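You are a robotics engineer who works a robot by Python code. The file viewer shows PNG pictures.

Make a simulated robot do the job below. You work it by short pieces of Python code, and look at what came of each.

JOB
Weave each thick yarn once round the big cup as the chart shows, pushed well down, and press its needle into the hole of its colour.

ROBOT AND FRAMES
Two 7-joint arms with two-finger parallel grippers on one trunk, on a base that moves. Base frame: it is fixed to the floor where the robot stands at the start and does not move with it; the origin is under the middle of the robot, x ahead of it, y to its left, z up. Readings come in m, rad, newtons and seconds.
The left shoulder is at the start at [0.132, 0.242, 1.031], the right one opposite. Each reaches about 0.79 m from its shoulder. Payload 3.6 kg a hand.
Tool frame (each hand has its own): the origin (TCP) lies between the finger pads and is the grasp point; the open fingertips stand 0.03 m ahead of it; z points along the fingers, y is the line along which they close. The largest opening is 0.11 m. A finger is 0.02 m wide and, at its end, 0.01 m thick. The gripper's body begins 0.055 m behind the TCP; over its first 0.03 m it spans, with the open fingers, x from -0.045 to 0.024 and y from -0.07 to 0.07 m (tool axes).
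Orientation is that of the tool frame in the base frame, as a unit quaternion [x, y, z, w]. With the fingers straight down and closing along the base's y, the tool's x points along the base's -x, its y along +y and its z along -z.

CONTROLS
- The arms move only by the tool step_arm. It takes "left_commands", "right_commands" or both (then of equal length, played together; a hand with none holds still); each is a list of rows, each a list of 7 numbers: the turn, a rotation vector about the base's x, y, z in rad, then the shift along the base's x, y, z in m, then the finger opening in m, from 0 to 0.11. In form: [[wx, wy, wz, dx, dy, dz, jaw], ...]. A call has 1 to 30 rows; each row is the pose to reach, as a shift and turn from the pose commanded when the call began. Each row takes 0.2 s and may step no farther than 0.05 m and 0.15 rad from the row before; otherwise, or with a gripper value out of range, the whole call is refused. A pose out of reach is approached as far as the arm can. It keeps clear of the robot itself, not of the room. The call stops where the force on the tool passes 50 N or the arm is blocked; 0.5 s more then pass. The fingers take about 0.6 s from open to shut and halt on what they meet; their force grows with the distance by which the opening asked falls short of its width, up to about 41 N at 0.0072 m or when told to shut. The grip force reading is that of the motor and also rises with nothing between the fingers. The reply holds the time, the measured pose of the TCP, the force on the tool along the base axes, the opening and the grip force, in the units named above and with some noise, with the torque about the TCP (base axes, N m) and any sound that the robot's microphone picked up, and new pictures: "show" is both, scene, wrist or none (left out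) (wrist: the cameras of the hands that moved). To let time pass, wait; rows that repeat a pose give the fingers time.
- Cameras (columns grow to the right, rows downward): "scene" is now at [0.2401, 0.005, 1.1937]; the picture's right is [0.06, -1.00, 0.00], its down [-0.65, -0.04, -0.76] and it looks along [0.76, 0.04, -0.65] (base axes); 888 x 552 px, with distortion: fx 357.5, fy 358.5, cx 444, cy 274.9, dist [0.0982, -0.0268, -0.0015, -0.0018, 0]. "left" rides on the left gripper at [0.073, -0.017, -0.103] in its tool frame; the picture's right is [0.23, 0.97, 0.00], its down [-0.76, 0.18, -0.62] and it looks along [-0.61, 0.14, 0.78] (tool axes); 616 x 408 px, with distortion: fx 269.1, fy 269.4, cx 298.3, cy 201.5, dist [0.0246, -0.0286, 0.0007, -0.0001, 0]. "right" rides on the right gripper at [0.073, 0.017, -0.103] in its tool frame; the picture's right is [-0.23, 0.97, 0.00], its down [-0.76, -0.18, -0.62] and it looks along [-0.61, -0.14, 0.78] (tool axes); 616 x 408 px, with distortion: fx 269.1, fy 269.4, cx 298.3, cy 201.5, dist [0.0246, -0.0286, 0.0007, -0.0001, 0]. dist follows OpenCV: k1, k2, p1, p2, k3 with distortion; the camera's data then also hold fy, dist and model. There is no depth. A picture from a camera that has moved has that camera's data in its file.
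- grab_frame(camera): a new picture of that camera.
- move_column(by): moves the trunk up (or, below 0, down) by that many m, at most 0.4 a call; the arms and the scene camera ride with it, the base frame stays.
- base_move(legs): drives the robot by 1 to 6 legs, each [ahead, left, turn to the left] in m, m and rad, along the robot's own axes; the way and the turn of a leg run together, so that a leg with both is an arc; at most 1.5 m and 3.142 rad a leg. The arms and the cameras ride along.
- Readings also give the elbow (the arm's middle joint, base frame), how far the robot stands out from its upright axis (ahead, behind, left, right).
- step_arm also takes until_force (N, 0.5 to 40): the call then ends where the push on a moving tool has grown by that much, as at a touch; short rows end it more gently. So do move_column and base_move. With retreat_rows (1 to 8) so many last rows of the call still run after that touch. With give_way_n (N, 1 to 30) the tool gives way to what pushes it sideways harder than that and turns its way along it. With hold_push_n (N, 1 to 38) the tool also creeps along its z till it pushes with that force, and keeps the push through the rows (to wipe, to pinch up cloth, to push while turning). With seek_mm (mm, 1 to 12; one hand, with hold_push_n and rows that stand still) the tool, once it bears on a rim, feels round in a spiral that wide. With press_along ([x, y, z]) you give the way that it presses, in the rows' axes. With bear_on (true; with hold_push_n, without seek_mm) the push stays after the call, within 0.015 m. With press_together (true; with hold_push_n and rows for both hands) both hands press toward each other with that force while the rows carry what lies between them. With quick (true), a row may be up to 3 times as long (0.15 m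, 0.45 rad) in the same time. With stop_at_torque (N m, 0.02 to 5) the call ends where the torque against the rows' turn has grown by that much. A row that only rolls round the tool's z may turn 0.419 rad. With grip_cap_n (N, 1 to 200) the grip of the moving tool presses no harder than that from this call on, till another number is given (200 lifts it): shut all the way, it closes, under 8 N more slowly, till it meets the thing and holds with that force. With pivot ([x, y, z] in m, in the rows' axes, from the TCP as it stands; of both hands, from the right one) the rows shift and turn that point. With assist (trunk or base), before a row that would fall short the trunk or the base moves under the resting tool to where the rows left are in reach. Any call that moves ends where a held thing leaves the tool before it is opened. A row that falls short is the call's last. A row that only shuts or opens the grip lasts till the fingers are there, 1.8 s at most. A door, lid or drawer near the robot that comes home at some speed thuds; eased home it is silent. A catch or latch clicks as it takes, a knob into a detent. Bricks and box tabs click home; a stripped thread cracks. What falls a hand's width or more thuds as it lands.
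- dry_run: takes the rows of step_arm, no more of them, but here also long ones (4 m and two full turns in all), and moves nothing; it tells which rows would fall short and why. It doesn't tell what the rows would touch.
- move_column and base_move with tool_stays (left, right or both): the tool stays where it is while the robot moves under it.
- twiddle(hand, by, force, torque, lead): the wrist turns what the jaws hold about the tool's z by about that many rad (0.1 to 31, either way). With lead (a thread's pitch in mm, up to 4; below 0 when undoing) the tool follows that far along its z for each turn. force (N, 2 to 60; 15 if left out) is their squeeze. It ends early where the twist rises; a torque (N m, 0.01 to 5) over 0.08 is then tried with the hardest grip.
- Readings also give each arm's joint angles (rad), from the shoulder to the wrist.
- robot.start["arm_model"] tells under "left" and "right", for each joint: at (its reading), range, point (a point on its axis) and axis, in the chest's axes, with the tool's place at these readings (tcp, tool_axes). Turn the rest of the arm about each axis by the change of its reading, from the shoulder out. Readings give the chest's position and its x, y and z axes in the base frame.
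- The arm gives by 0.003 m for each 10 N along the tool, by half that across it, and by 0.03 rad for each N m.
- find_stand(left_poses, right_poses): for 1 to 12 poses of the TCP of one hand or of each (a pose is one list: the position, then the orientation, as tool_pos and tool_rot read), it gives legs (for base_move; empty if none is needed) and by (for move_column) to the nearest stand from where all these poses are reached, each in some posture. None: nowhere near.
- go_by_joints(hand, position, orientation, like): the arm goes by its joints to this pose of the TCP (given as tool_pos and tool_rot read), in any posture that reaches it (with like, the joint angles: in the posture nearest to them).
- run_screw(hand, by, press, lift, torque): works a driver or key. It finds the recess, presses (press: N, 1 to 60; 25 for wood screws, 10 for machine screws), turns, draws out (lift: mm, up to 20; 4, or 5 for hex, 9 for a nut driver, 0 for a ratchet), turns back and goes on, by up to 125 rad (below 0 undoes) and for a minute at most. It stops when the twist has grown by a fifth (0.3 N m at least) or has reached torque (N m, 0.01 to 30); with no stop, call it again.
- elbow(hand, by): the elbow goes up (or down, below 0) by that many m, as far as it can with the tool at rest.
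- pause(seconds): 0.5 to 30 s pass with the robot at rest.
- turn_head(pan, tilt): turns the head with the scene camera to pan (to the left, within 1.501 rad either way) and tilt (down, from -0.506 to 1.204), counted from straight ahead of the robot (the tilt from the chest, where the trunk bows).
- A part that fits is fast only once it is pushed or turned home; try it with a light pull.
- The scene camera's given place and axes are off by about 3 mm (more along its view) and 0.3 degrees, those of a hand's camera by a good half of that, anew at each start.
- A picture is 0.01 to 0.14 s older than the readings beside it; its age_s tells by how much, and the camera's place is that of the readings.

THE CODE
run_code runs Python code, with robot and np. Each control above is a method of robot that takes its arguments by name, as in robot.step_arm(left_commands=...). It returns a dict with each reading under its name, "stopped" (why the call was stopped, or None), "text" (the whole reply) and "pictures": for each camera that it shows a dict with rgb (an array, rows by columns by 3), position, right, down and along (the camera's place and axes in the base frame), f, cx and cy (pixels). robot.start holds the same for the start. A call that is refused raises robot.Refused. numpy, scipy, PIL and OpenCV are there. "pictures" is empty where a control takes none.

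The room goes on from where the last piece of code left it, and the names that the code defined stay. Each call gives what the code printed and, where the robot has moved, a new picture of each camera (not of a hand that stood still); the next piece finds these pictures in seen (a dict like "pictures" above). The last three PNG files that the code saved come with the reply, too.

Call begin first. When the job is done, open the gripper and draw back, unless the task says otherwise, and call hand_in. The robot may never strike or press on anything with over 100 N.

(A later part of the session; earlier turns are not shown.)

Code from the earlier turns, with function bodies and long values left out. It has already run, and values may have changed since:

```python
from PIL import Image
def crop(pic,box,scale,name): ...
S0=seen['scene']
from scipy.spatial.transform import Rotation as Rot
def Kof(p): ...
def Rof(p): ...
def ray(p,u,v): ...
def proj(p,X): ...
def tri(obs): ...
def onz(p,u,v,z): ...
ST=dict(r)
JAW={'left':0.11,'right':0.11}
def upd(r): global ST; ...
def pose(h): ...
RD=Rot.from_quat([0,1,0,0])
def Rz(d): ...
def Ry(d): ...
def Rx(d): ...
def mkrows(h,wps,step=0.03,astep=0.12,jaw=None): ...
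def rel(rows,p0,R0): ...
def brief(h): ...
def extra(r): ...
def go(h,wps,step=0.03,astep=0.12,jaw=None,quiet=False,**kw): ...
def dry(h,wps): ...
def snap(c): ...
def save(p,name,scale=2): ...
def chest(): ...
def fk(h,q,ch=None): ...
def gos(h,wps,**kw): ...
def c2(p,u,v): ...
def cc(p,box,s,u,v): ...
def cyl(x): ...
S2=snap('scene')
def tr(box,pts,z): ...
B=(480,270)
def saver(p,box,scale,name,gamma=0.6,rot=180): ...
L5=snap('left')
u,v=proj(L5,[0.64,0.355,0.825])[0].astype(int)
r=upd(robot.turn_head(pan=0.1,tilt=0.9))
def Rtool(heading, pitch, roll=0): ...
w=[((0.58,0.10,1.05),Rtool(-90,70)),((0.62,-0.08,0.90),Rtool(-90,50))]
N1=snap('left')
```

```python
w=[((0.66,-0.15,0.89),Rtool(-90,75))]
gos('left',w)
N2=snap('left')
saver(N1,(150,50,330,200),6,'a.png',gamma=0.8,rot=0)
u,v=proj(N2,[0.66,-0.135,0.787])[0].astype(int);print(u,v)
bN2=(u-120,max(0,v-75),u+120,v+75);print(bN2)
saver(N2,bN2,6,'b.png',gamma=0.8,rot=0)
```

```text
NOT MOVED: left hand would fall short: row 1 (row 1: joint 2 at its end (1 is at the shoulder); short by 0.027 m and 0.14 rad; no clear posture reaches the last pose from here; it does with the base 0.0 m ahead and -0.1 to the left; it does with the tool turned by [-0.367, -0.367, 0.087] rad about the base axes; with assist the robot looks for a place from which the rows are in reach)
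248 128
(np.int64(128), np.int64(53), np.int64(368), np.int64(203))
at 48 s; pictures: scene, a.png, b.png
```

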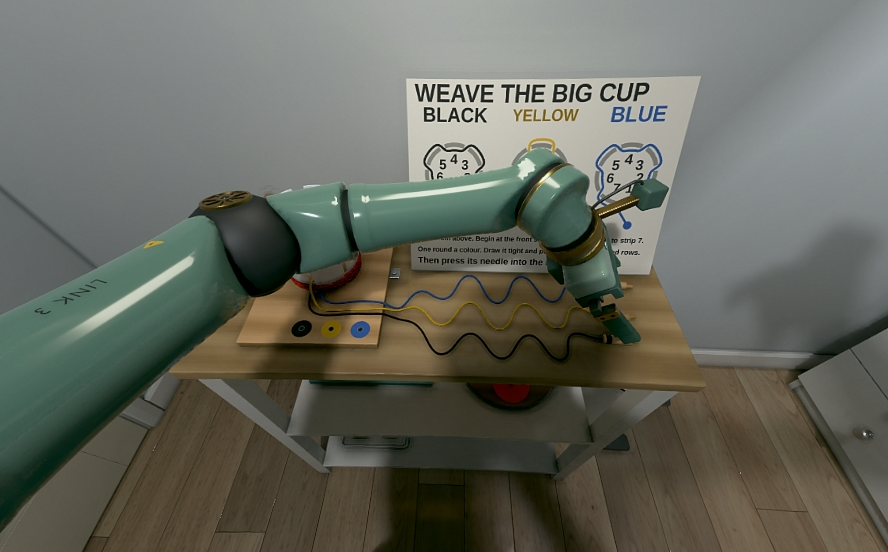

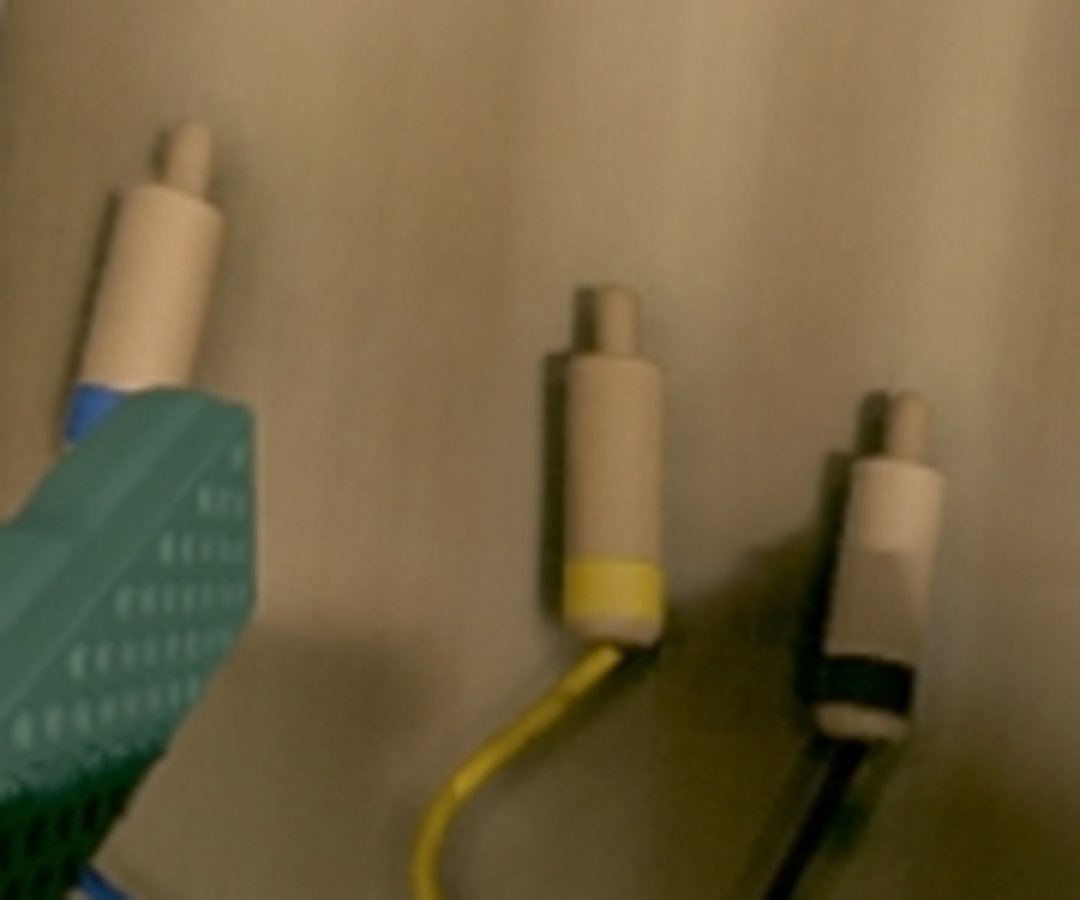

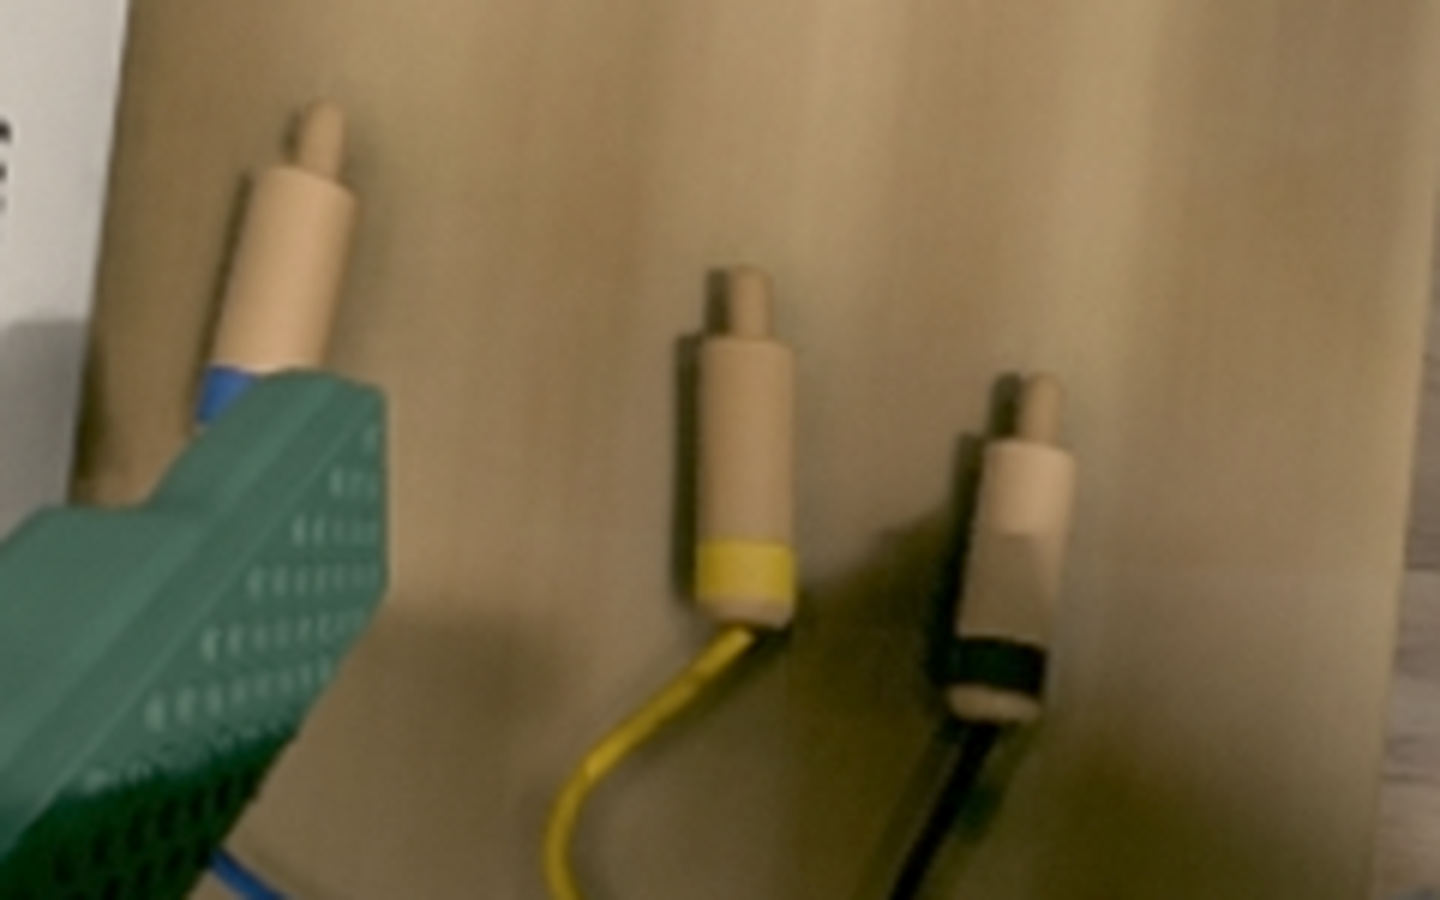

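```python
b=(150,50)
for n,a,s in [('Ktip',(912,392),(1322,473)),('Ktail',(860,738),(1105,463)),('Ytip',(619,284),(1250,340)),('Ytail',(614,643),(1060,352)),('Btip',(196,118),(1170,187))]:
    print(n,tri([cc(N1,b,6,*a),cc(S2,B,5,*s)]),onz(*cc(N1,b,6,*a),0.787))
for n,a in dict(Yl=(567,480),Yr=(661,480),pinl=(599,330),pinr=(639,330),sh=(616,360),yarnl=(415,860),yarnr=(440,860)).items(): print(n,onz(*cc(N1,b,6,*a),0.787))
print('corner',tri([c2(N1,741,101),(S2,838,414),(S0,630,360.5)]))
print(ST['left_elbow'])
print(dry('left',[((0.649,-0.10,0.86),Rtool(-81,45)),((0.649,-0.105,0.81),Rtool(-81,45)),((0.58,-0.14,0.81),Rtool(-90,45))]))
```

```text
Ktip (array([ 0.6151, -0.16  ,  0.7797]), [array([-0.1,  0.1]), array([0.2, 0. ])]) [ 0.6157 -0.1575  0.787 ]
Ktail (array([ 0.6137, -0.1056,  0.7801]), [array([ 0.1, -0. ]), array([-0.1, -0. ])]) [ 0.6145 -0.1046  0.787 ]
Ytip (array([ 0.6618, -0.1668,  0.7787]), [array([ 0.1, -0.1]), array([-0.1, -0. ])]) [ 0.661  -0.1635  0.787 ]
Ytail (array([ 0.6531, -0.1127,  0.7789]), [array([-0.,  0.]), array([0.1, 0. ])]) [ 0.6526 -0.1114  0.787 ]
Btip (array([ 0.7263, -0.1779,  0.7762]), [array([ 0.3, -0.2]), array([-0.2, -0.1])]) [ 0.7227 -0.173   0.787 ]
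Yl [ 0.6634 -0.1335  0.787 ]
Yr [ 0.6501 -0.1364  0.787 ]
pinl [ 0.6627 -0.1562  0.787 ]
pinr [ 0.657  -0.1575  0.787 ]
sh [ 0.6595 -0.1524  0.787 ]
yarnl [ 0.6747 -0.075   0.787 ]
yarnr [ 0.6713 -0.0756  0.787 ]
corner (array([ 0.559 , -0.2354,  0.7749]), [array([-1.2,  4.8]), array([ 0.6, -3.9]), array([2.5, 2.3])])
[0.5253, 0.3159, 1.0435]
every row is in reach
at 48 s; pictures: scene
```

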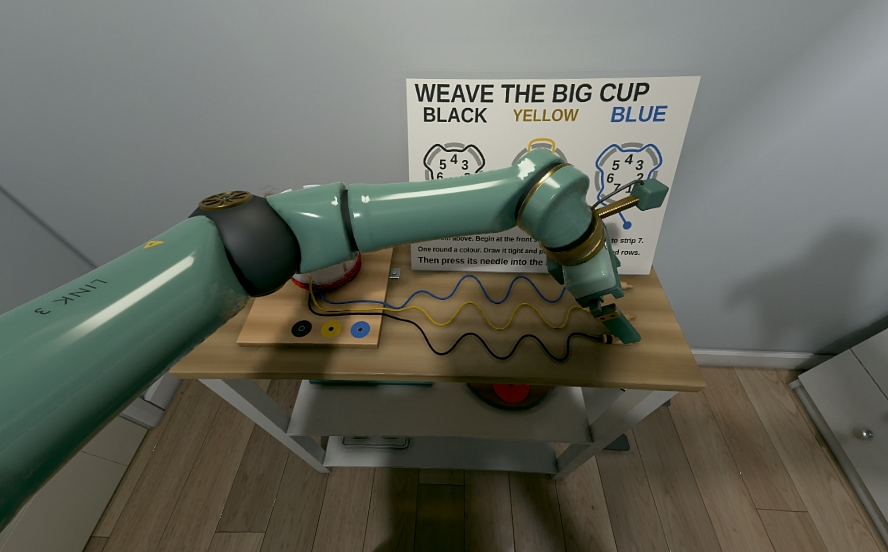

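```python
GP=np.array([-0.0058,0,0.0258])
def tcp_for(pt,R,off=GP): return np.array(pt,float)-R.apply(off)
tail=np.array([0.6526,-0.1114,0.787]);tip=np.array([0.661,-0.1635,0.787])
n=(tip-tail)/np.linalg.norm(tip-tail);hd=np.degrees(np.arctan2(n[1],n[0]));print(hd)
Rg=Rtool(hd,45);g=tail+0.017*n
gos('left',[(tcp_for(g+[0,0,0.035],Rg),Rg)],jaw=0.034)
N2=snap('left');print(ST['left_elbow'])
bb=(170,40,410,240);saver(N2,bb,5,'a.png',gamma=0.8,rot=0)
print((proj(N2,[tail,tip])+.5-bb[:2])*5)
```

```text
-80.84111054763068
left: p=[ 0.6504 -0.113   0.8445] q=[ 0.705 -0.598  0.291  0.246] F=[-0.5, -0.5, 0.2] M=[0.01, 0.03, -0.03] open=0.0344 gf=0.0 J=[1.306, -0.127, -1.44, 1.108, -2.103, 0.89, -0.51] stop=None
[0.5049, 0.2801, 1.0071]
[[557.9998 813.2994]
 [622.7918 444.4565]]
at 49 s; pictures: scene, left, a.png
```

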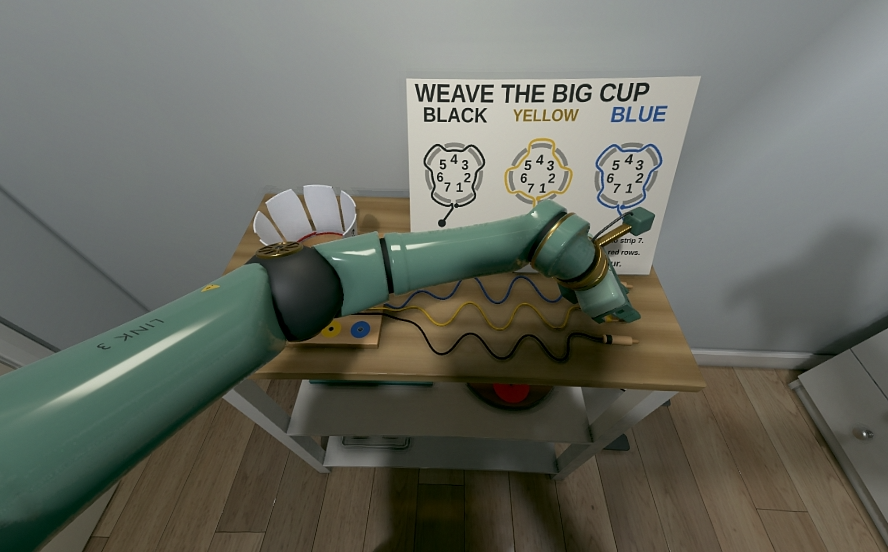

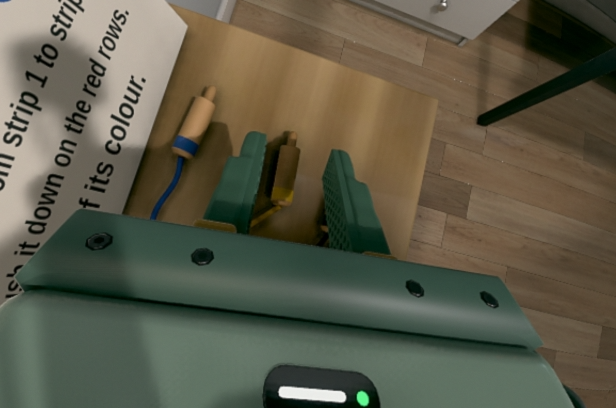

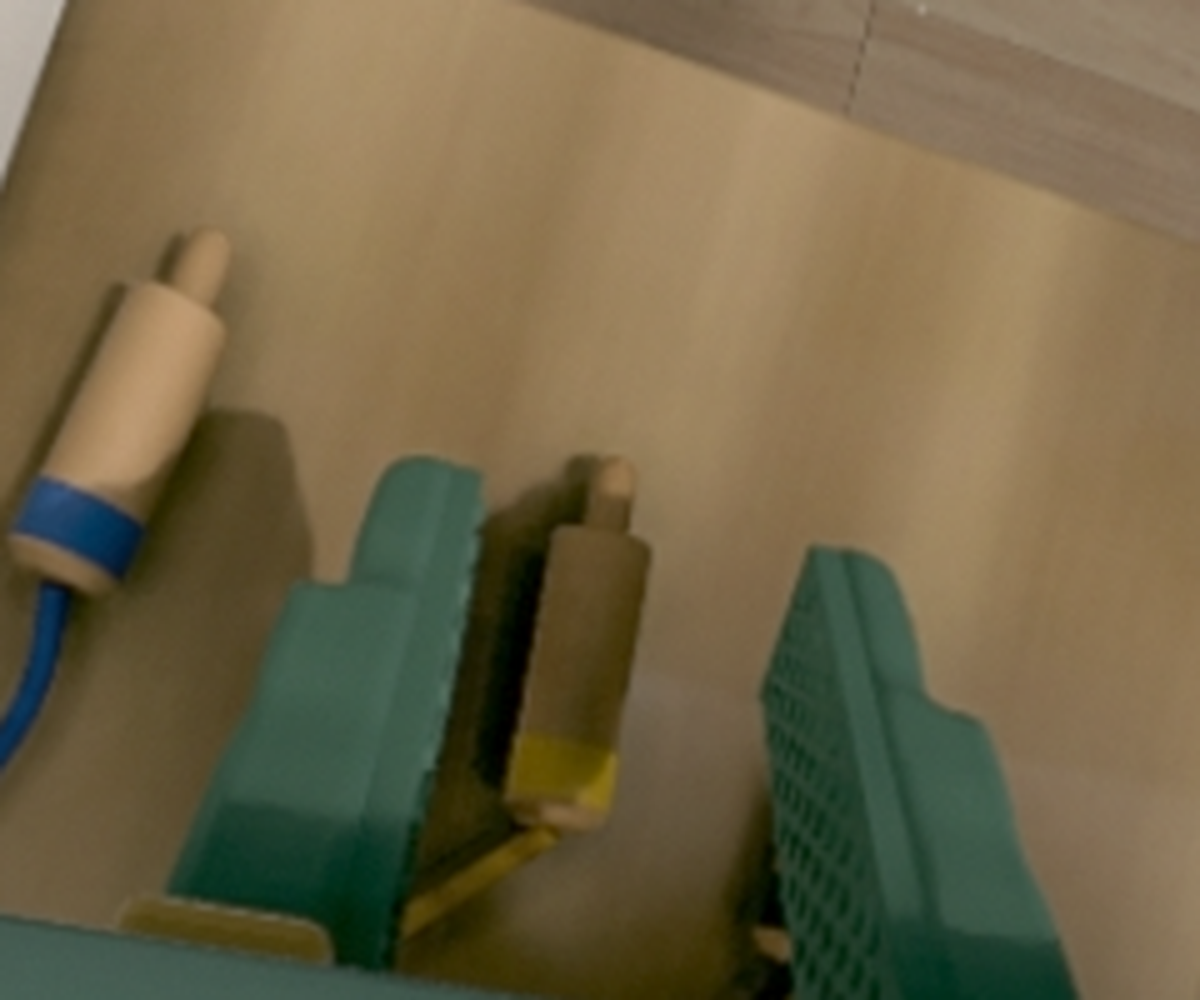

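```python
print(tri([cc(N2,bb,5,617,456),cc(N1,b,6,619,284)]),tri([cc(N2,bb,5,556,828),cc(N1,b,6,614,643)]))
g=np.array([0.6555,-0.1275,0.787])
go('left',[(tcp_for(g+[0,0,0.015],Rg),Rg)],jaw=0.028)
go('left',[(tcp_for(g+[0,0,-0.012],Rg),Rg)],step=0.002,until_force=2.5)
p,R=pose('left');print('corner z',p+R.apply([-0.01,0,0.03]))
```

```text
(array([ 0.6612, -0.1638,  0.7839]), [array([ 0.3, -1.2]), array([-0.1,  1. ])]) (array([ 0.6524, -0.1091,  0.7963]), [array([ 0.9, -0.8]), array([-0.6,  0.7])])
left: p=[ 0.6543 -0.1157  0.8232] q=[ 0.702 -0.601  0.29   0.247] F=[0.3, 0.1, 0.4] M=[0.0, 0.01, -0.02] open=0.0283 gf=0.0 J=[1.271, -0.161, -1.44, 1.016, -2.059, 0.857, -0.595] stop=None
["stopped in row 10 (left hand): the force on the tool changed by as much as was asked; the commanded pose now lies on the row's line, as far along as the tool got"]
left: p=[ 0.6532 -0.1135  0.8078] q=[ 0.702 -0.599  0.292  0.249] F=[0.1, 1.2, 1.5] M=[0.04, -0.02, 0.02] open=0.0283 gf=0.1 J=[1.241, -0.161, -1.442, 0.997, -2.054, 0.826, -0.614] stop=stopped in row 10 (left hand): the force on the tool changed by as much as was asked; the commanded pose now lies on the row's line, as far along as the tool got
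corner z [ 0.6554 -0.1275  0.7796]
at 53 s; pictures: scene, left
```

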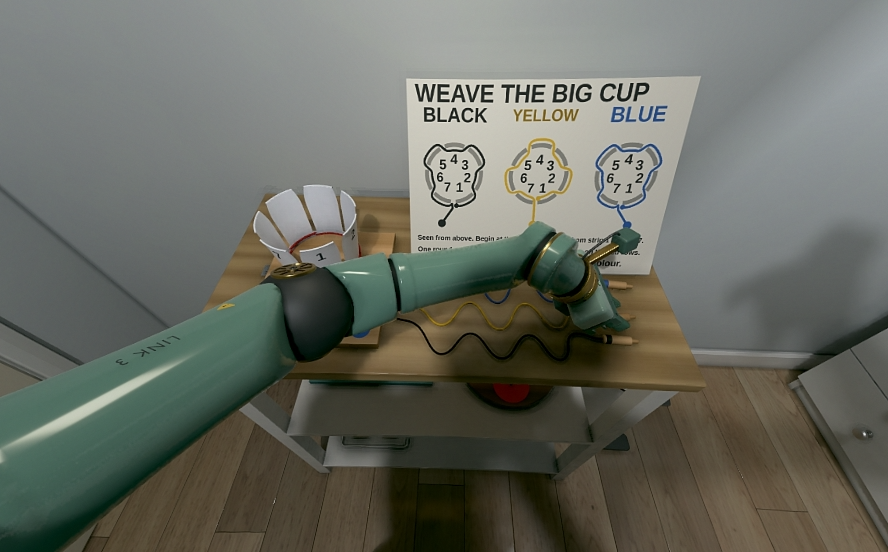

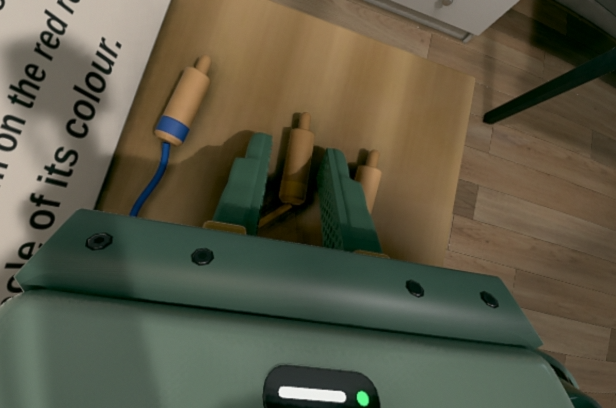

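```python
def shift(h,d,**kw):
    p,R=pose(h); return go(h,[(p+np.array(d,float),R)],**kw)
def grip(h,j,n=2,**kw):
    JAW[h]=j; r=upd(robot.step_arm(**{h+'_commands':[[0,0,0,0,0,0,j]]*n},**kw)); print(extra(r),brief(h)); return r
shift('left',[0,0,0.0012])
grip('left',0.0,n=3,grip_cap_n=35)
shift('left',[0,0,0.04],step=0.01)
N3=snap('left');saver(N3,bb,5,'a.png',gamma=0.8,rot=0)
```

```text
left: p=[ 0.6537 -0.114   0.8087] q=[ 0.702 -0.599  0.292  0.249] F=[-1.4, 0.4, 0.5] M=[-0.02, -0.05, 0.04] open=0.0283 gf=0.0 J=[1.243, -0.159, -1.442, 1.0, -2.058, 0.827, -0.609] stop=None
[] left: p=[ 0.6533 -0.1142  0.8085] q=[ 0.703 -0.599  0.292  0.249] F=[-0.2, -0.4, -0.2] M=[0.03, -0.01, 0.02] open=0.0122 gf=30.4 J=[1.243, -0.161, -1.443, 1.0, -2.058, 0.829, -0.607] stop=None
left: p=[ 0.6525 -0.1129  0.8497] q=[ 0.704 -0.599  0.291  0.248] F=[0.6, -0.2, 0.1] M=[0.0, -0.01, 0.01] open=0.0122 gf=30.1 J=[1.316, -0.127, -1.438, 1.105, -2.082, 0.894, -0.522] stop=None
at 56 s; pictures: scene, left, a.png
```

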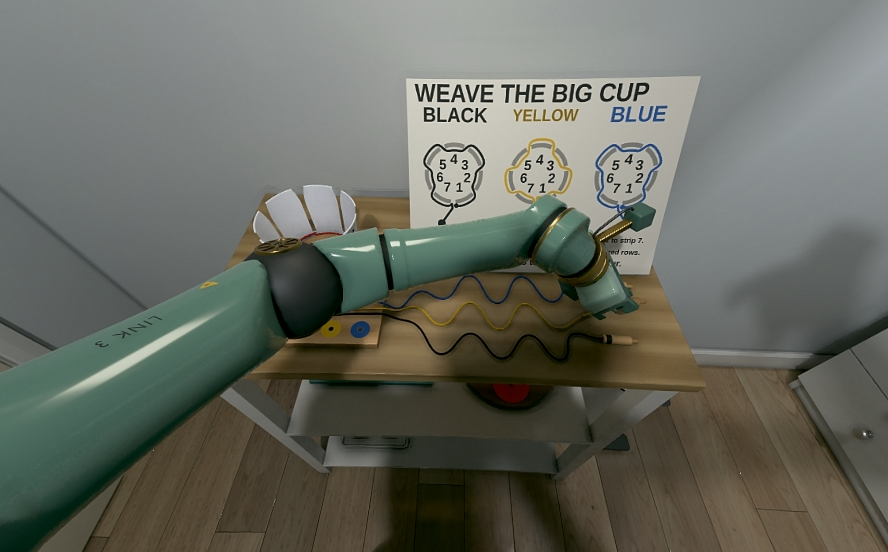

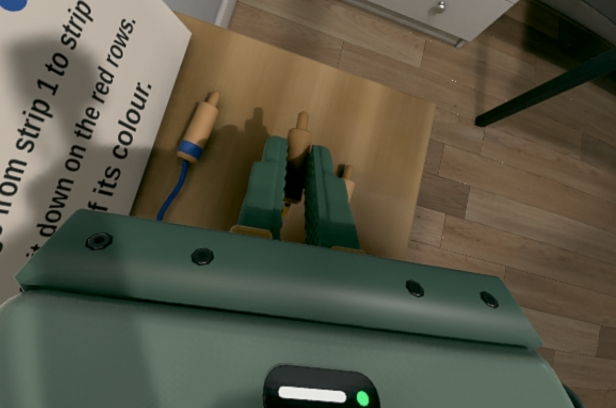

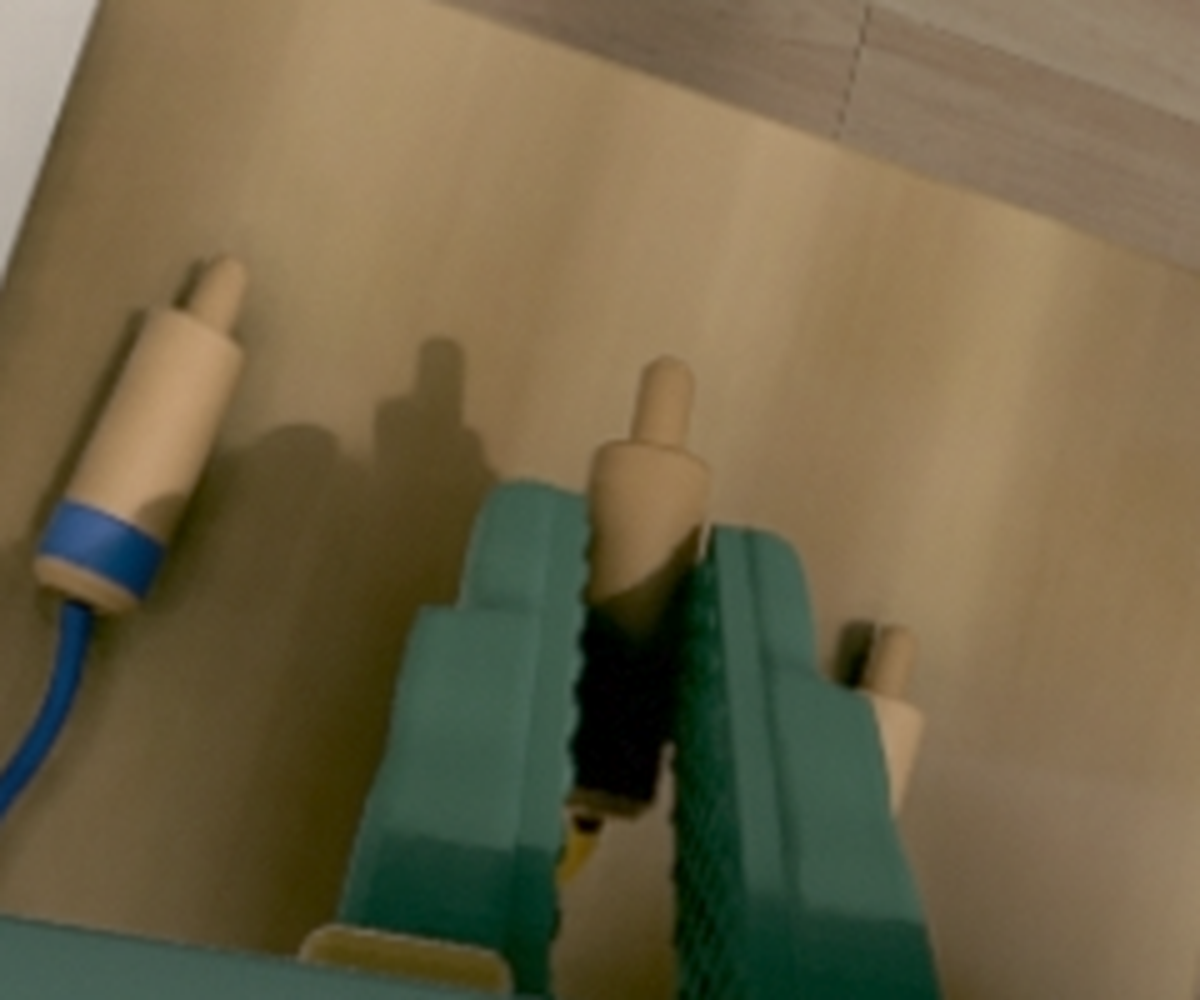

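```python
# tail (yarn exit) of the needle in the tool frame
ND=np.array([np.cos(np.pi/4),0,np.sin(np.pi/4)])
TAIL=np.array([-0.0058,0,0.0258])-0.017*ND
def tailpos(h='left'):
    p,R=pose(h);return p+R.apply(TAIL)
def T(pt,hd,pitch=45): 
    R=Rtool(hd,pitch);return (np.array(pt,float)-R.apply(TAIL),R)
w=[T((0.64,-0.05,0.98),-75),T((0.62,0.08,1.15),-55),T((0.60,0.20,1.25),-30,35)]
gos('left',w,step=0.02)
save(snap('scene'),'a.png',1.5)
```

```text
left: p=[0.5996 0.2014 1.2712] q=[ 0.855 -0.23   0.447  0.124] F=[0.2, -0.1, -0.8] M=[-0.01, -0.03, 0.0] open=0.0124 gf=30.0 J=[2.155, 0.724, -1.086, 2.117, -2.243, 1.759, 0.417] stop=None
at 63 s; pictures: scene, left, a.png
```

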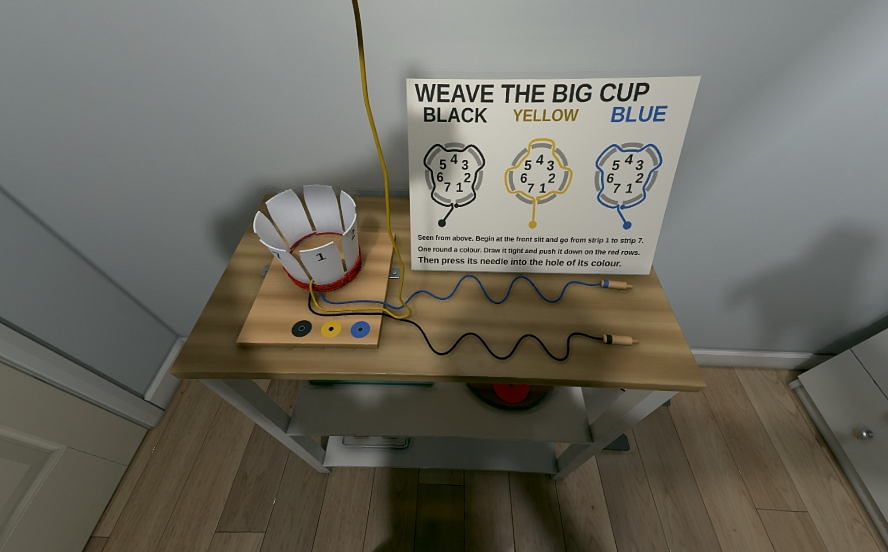

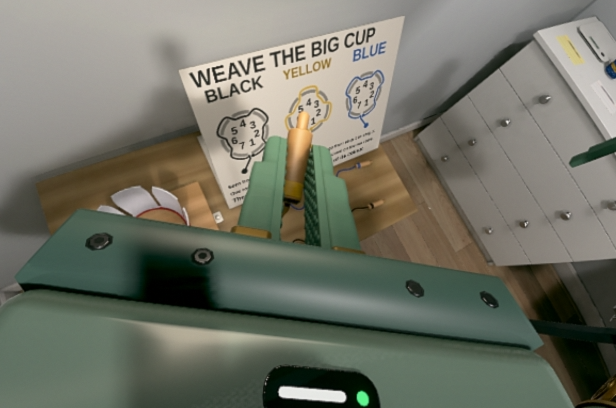

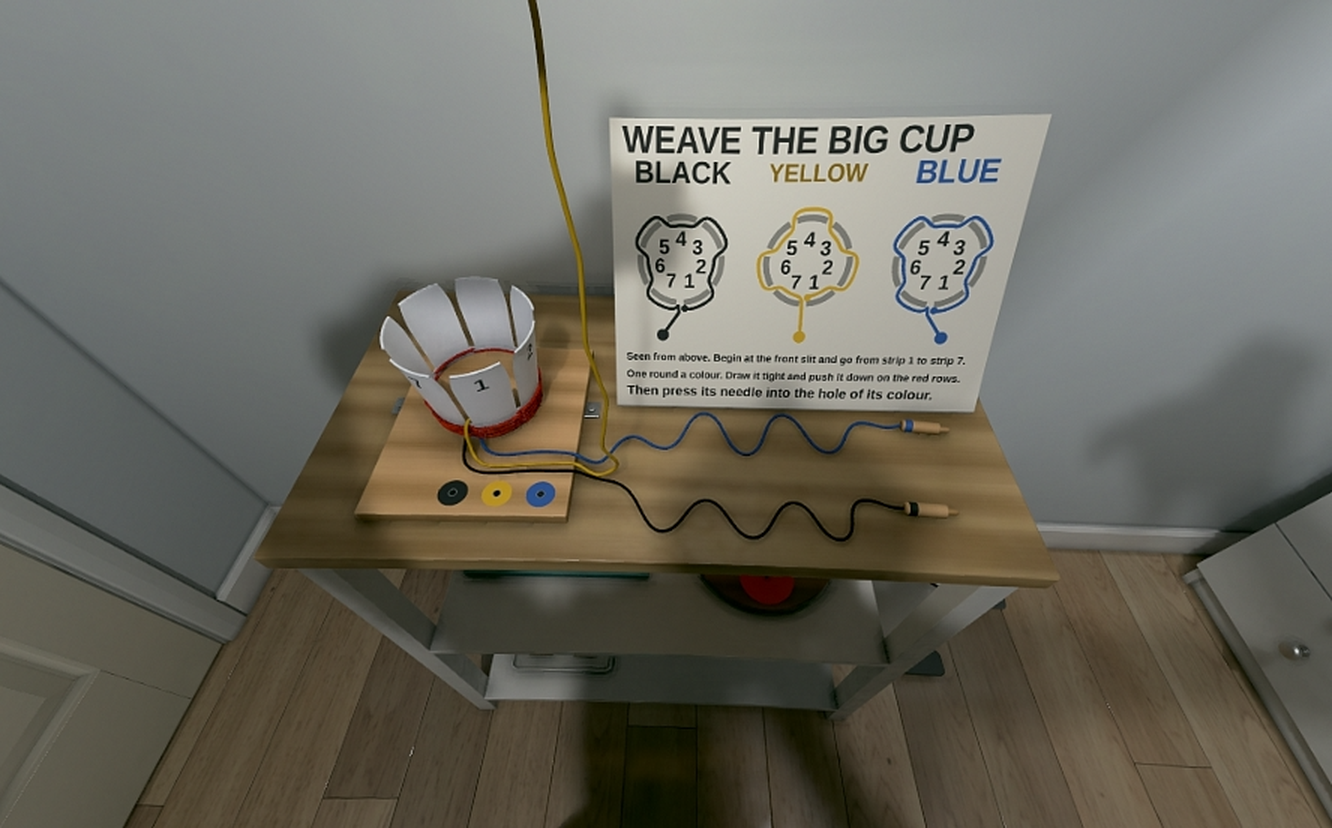

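```python
w=[T((0.59,0.30,1.38),-20,30),T((0.56,0.32,1.41),-20,30)]
gos('left',w,step=0.015)
def cupview(name='a.png',cam='scene',half=(110,95),scale=5,pt=(0.68,0.35,0.85),gamma=0.8,rot=0):
    p=snap(cam);u,v=proj(p,pt)[0].astype(int)
    box=(int(u-half[0]),int(v-half[1]),int(u+half[0]),int(v+half[1]))
    saver(p,box,scale,name,gamma=gamma,rot=rot);p['box']=box;p['scale']=scale;return p
V=cupview()
```

```text
left: p=[0.5573 0.3196 1.4318] q=[ 0.854 -0.152  0.491  0.083] F=[0.3, -0.1, -0.1] M=[0.02, 0.05, 0.05] open=0.0124 gf=30.5 J=[2.583, 0.843, -1.108, 1.752, -2.155, 2.059, 0.026] stop=None
at 68 s; pictures: scene, left, a.png
```

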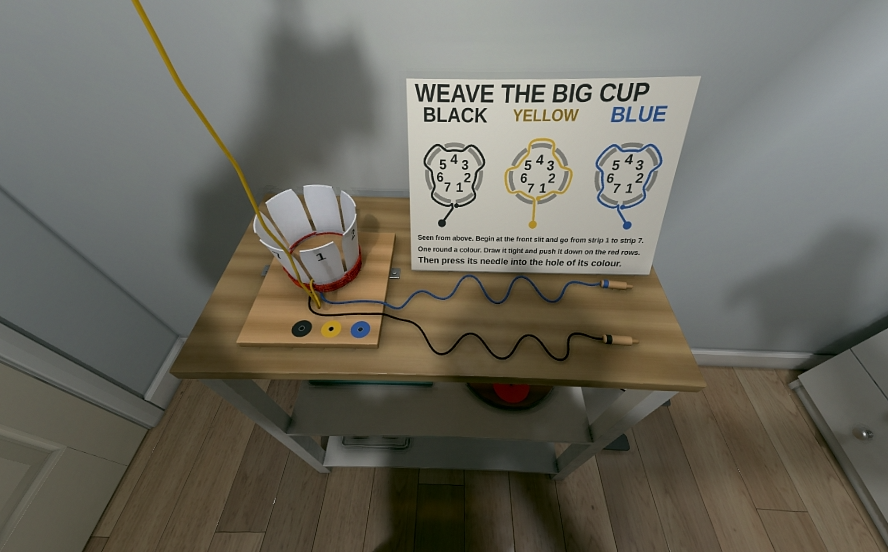

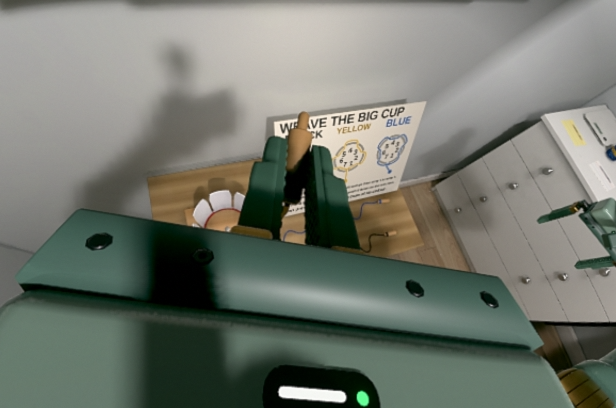

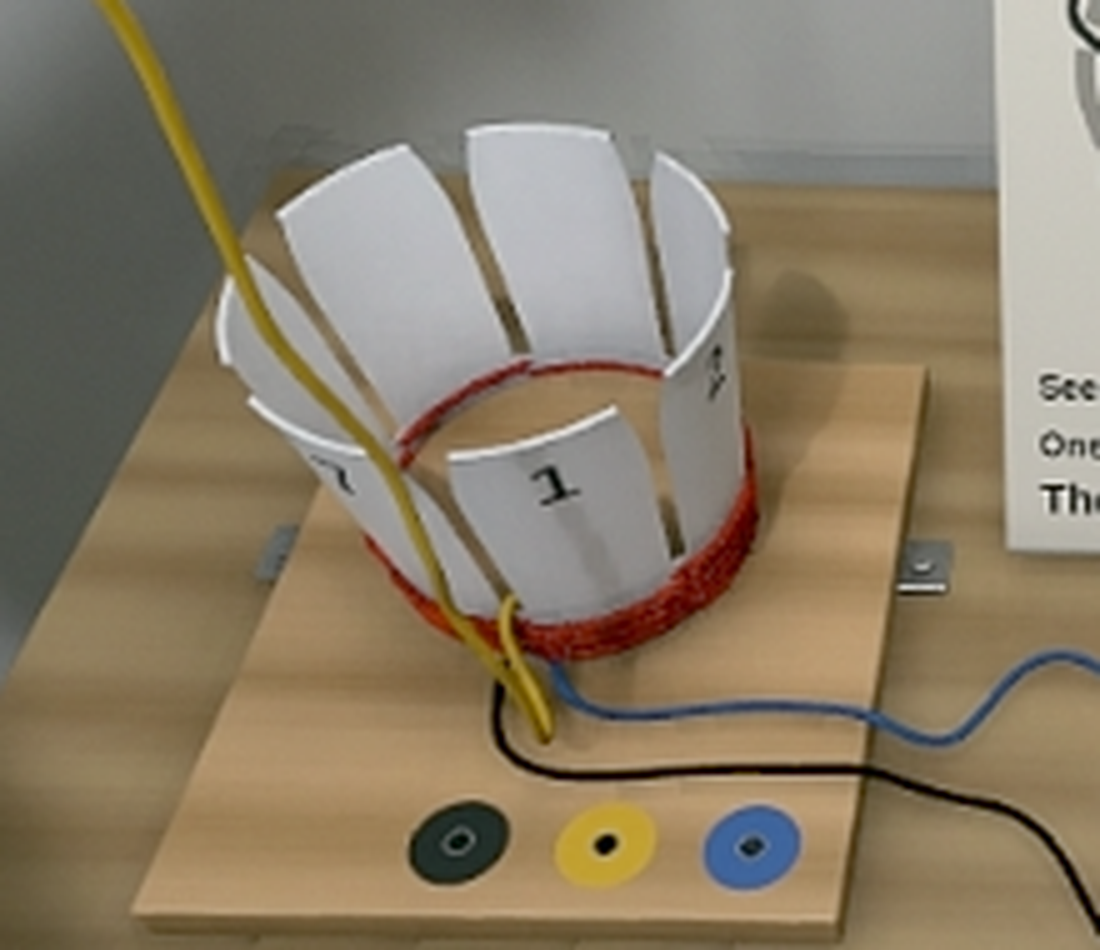

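```python
w=[T((0.51,0.36,1.42),-25,30),T((0.53,0.35,1.37),-25,30),T((0.55,0.22,1.26),-40,35),T((0.565,0.10,1.14),-60,45)]
gos('left',w,step=0.012)
V=cupview(half=(200,110),scale=3.5,pt=(0.62,0.2,0.82))
```

```text
left: p=[0.5665 0.0963 1.1647] q=[ 0.802 -0.459  0.332  0.191] F=[-0.2, -0.5, -0.4] M=[0.01, -0.04, 0.0] open=0.0124 gf=30.2 J=[1.927, 0.531, -1.161, 2.133, -2.079, 1.501, 0.218] stop=None
at 77 s; pictures: scene, left, a.png
```

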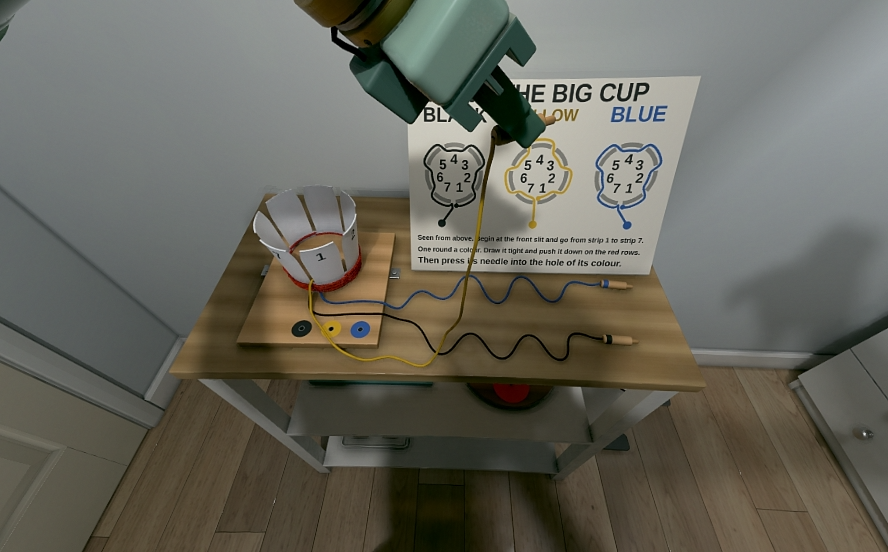

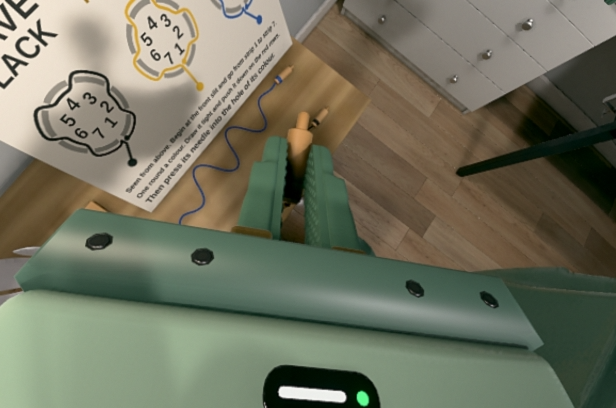

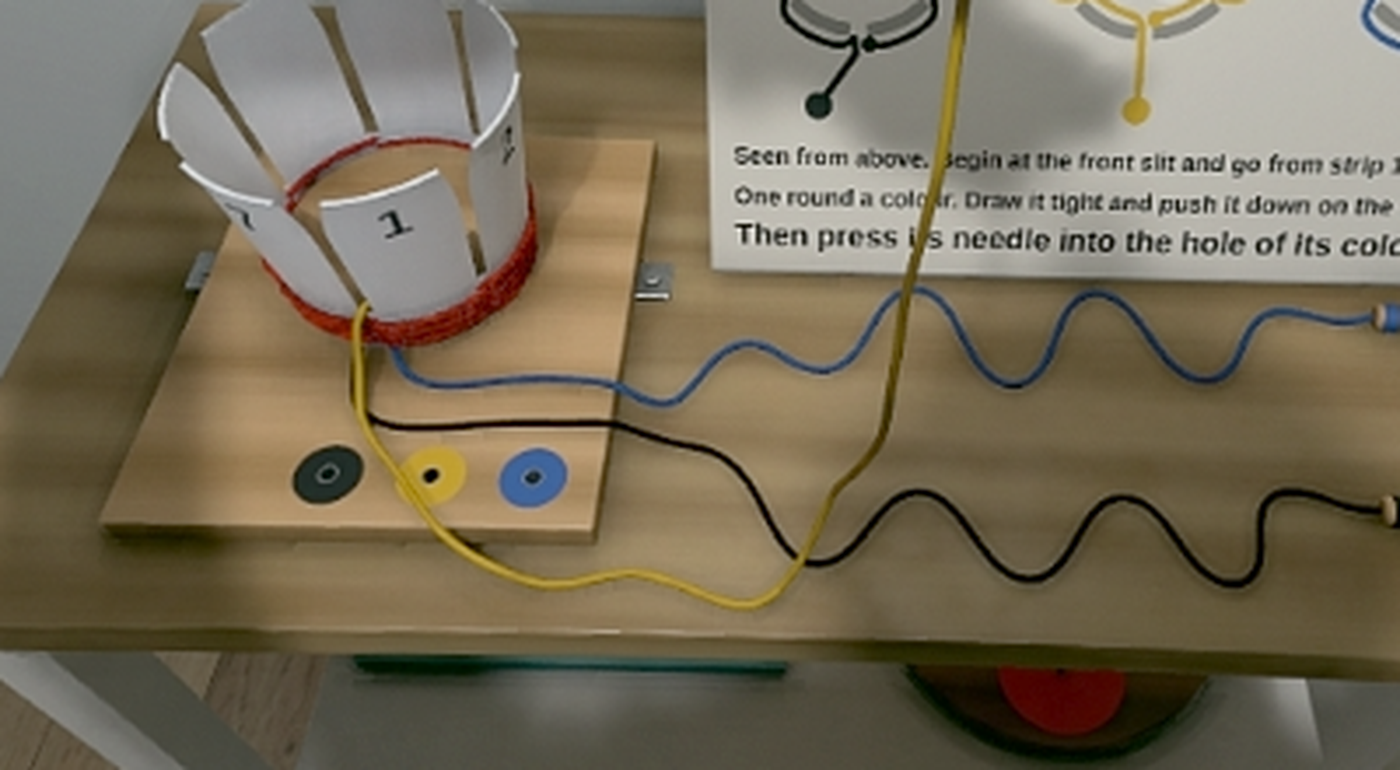

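```python
w=[T((0.565,-0.02,1.02),-80,45),T((0.57,-0.10,0.90),-88,45),T((0.577,-0.122,0.83),-88,45),T((0.577,-0.122,0.80),-88,45)]
gos('left',w,step=0.012)
N4=snap('left');saver(N4,(150,40,450,240),4,'a.png',gamma=0.8,rot=0)
```

```text
left: p=[ 0.5761 -0.124   0.8211] q=[ 0.666 -0.641  0.274  0.266] F=[-0.1, 0.3, 0.2] M=[0.01, 0.0, -0.01] open=0.0124 gf=30.0 J=[1.281, -0.099, -1.573, 1.293, -2.131, 0.824, -0.398] stop=None
at 85 s; pictures: scene, left, a.png
```

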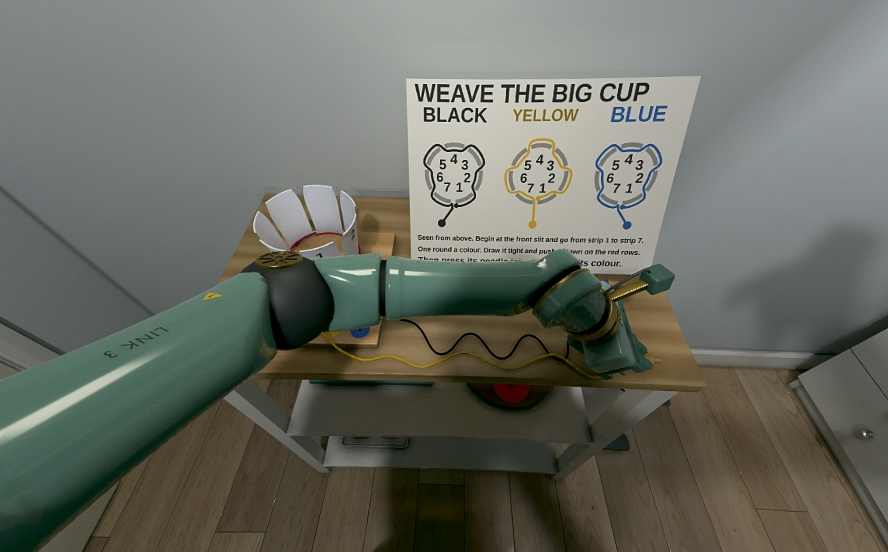

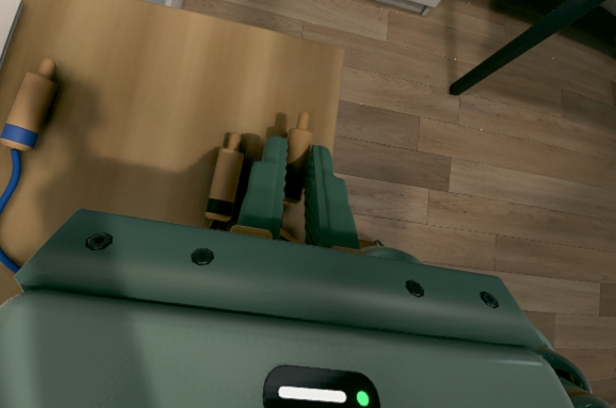

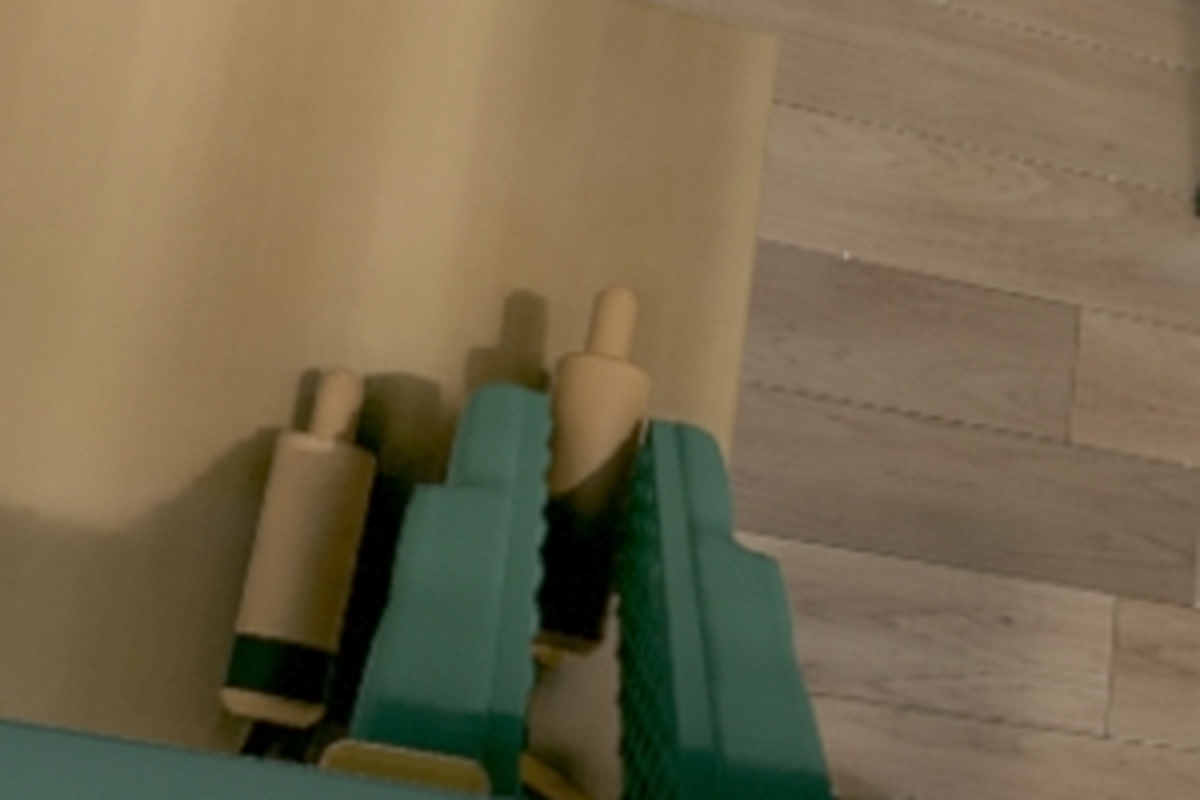

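```python
gos('left',[T((0.584,-0.150,0.80),-86,45)],step=0.006)
go('left',[T((0.584,-0.150,0.783),-86,45)],step=0.002,until_force=2.0)
shift('left',[0,0,0.0005],quiet=True)
grip('left',0.018,n=2);grip('left',0.024,n=2)
N4=snap('left');saver(N4,(150,40,450,240),4,'a.png',gamma=0.8,rot=0)
```

```text
left: p=[ 0.5841 -0.1526  0.8219] q=[ 0.674 -0.631  0.281  0.262] F=[0.3, 0.2, -0.3] M=[0.0, 0.0, -0.01] open=0.0124 gf=30.3 J=[1.279, -0.206, -1.562, 1.143, -2.114, 0.81, -0.417] stop=None
["stopped in row 9 (left hand): the force on the tool changed by as much as was asked; the commanded pose now lies on the row's line, as far along as the tool got"]
left: p=[ 0.5859 -0.1535  0.8097] q=[ 0.674 -0.631  0.281  0.263] F=[-0.3, 0.1, 0.0] M=[0.02, 0.0, 0.02] open=0.0124 gf=30.0 J=[1.253, -0.215, -1.567, 1.105, -2.1, 0.785, -0.45] stop=stopped in row 9 (left hand): the force on the tool changed by as much as was asked; the commanded pose now lies on the row's line, as far along as the tool got
[] left: p=[ 0.585  -0.1533  0.8078] q=[ 0.674 -0.631  0.281  0.263] F=[0.1, 0.0, -0.1] M=[0.0, 0.02, 0.03] open=0.0182 gf=0.1 J=[1.251, -0.211, -1.569, 1.11, -2.103, 0.785, -0.447] stop=None
[] left: p=[ 0.5855 -0.1535  0.8083] q=[ 0.674 -0.631  0.281  0.262] F=[-0.4, -0.3, -0.3] M=[0.02, 0.01, 0.01] open=0.0242 gf=0.1 J=[1.253, -0.213, -1.567, 1.108, -2.1, 0.787, -0.449] stop=None
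at 91 s; pictures: scene, left, a.png
```

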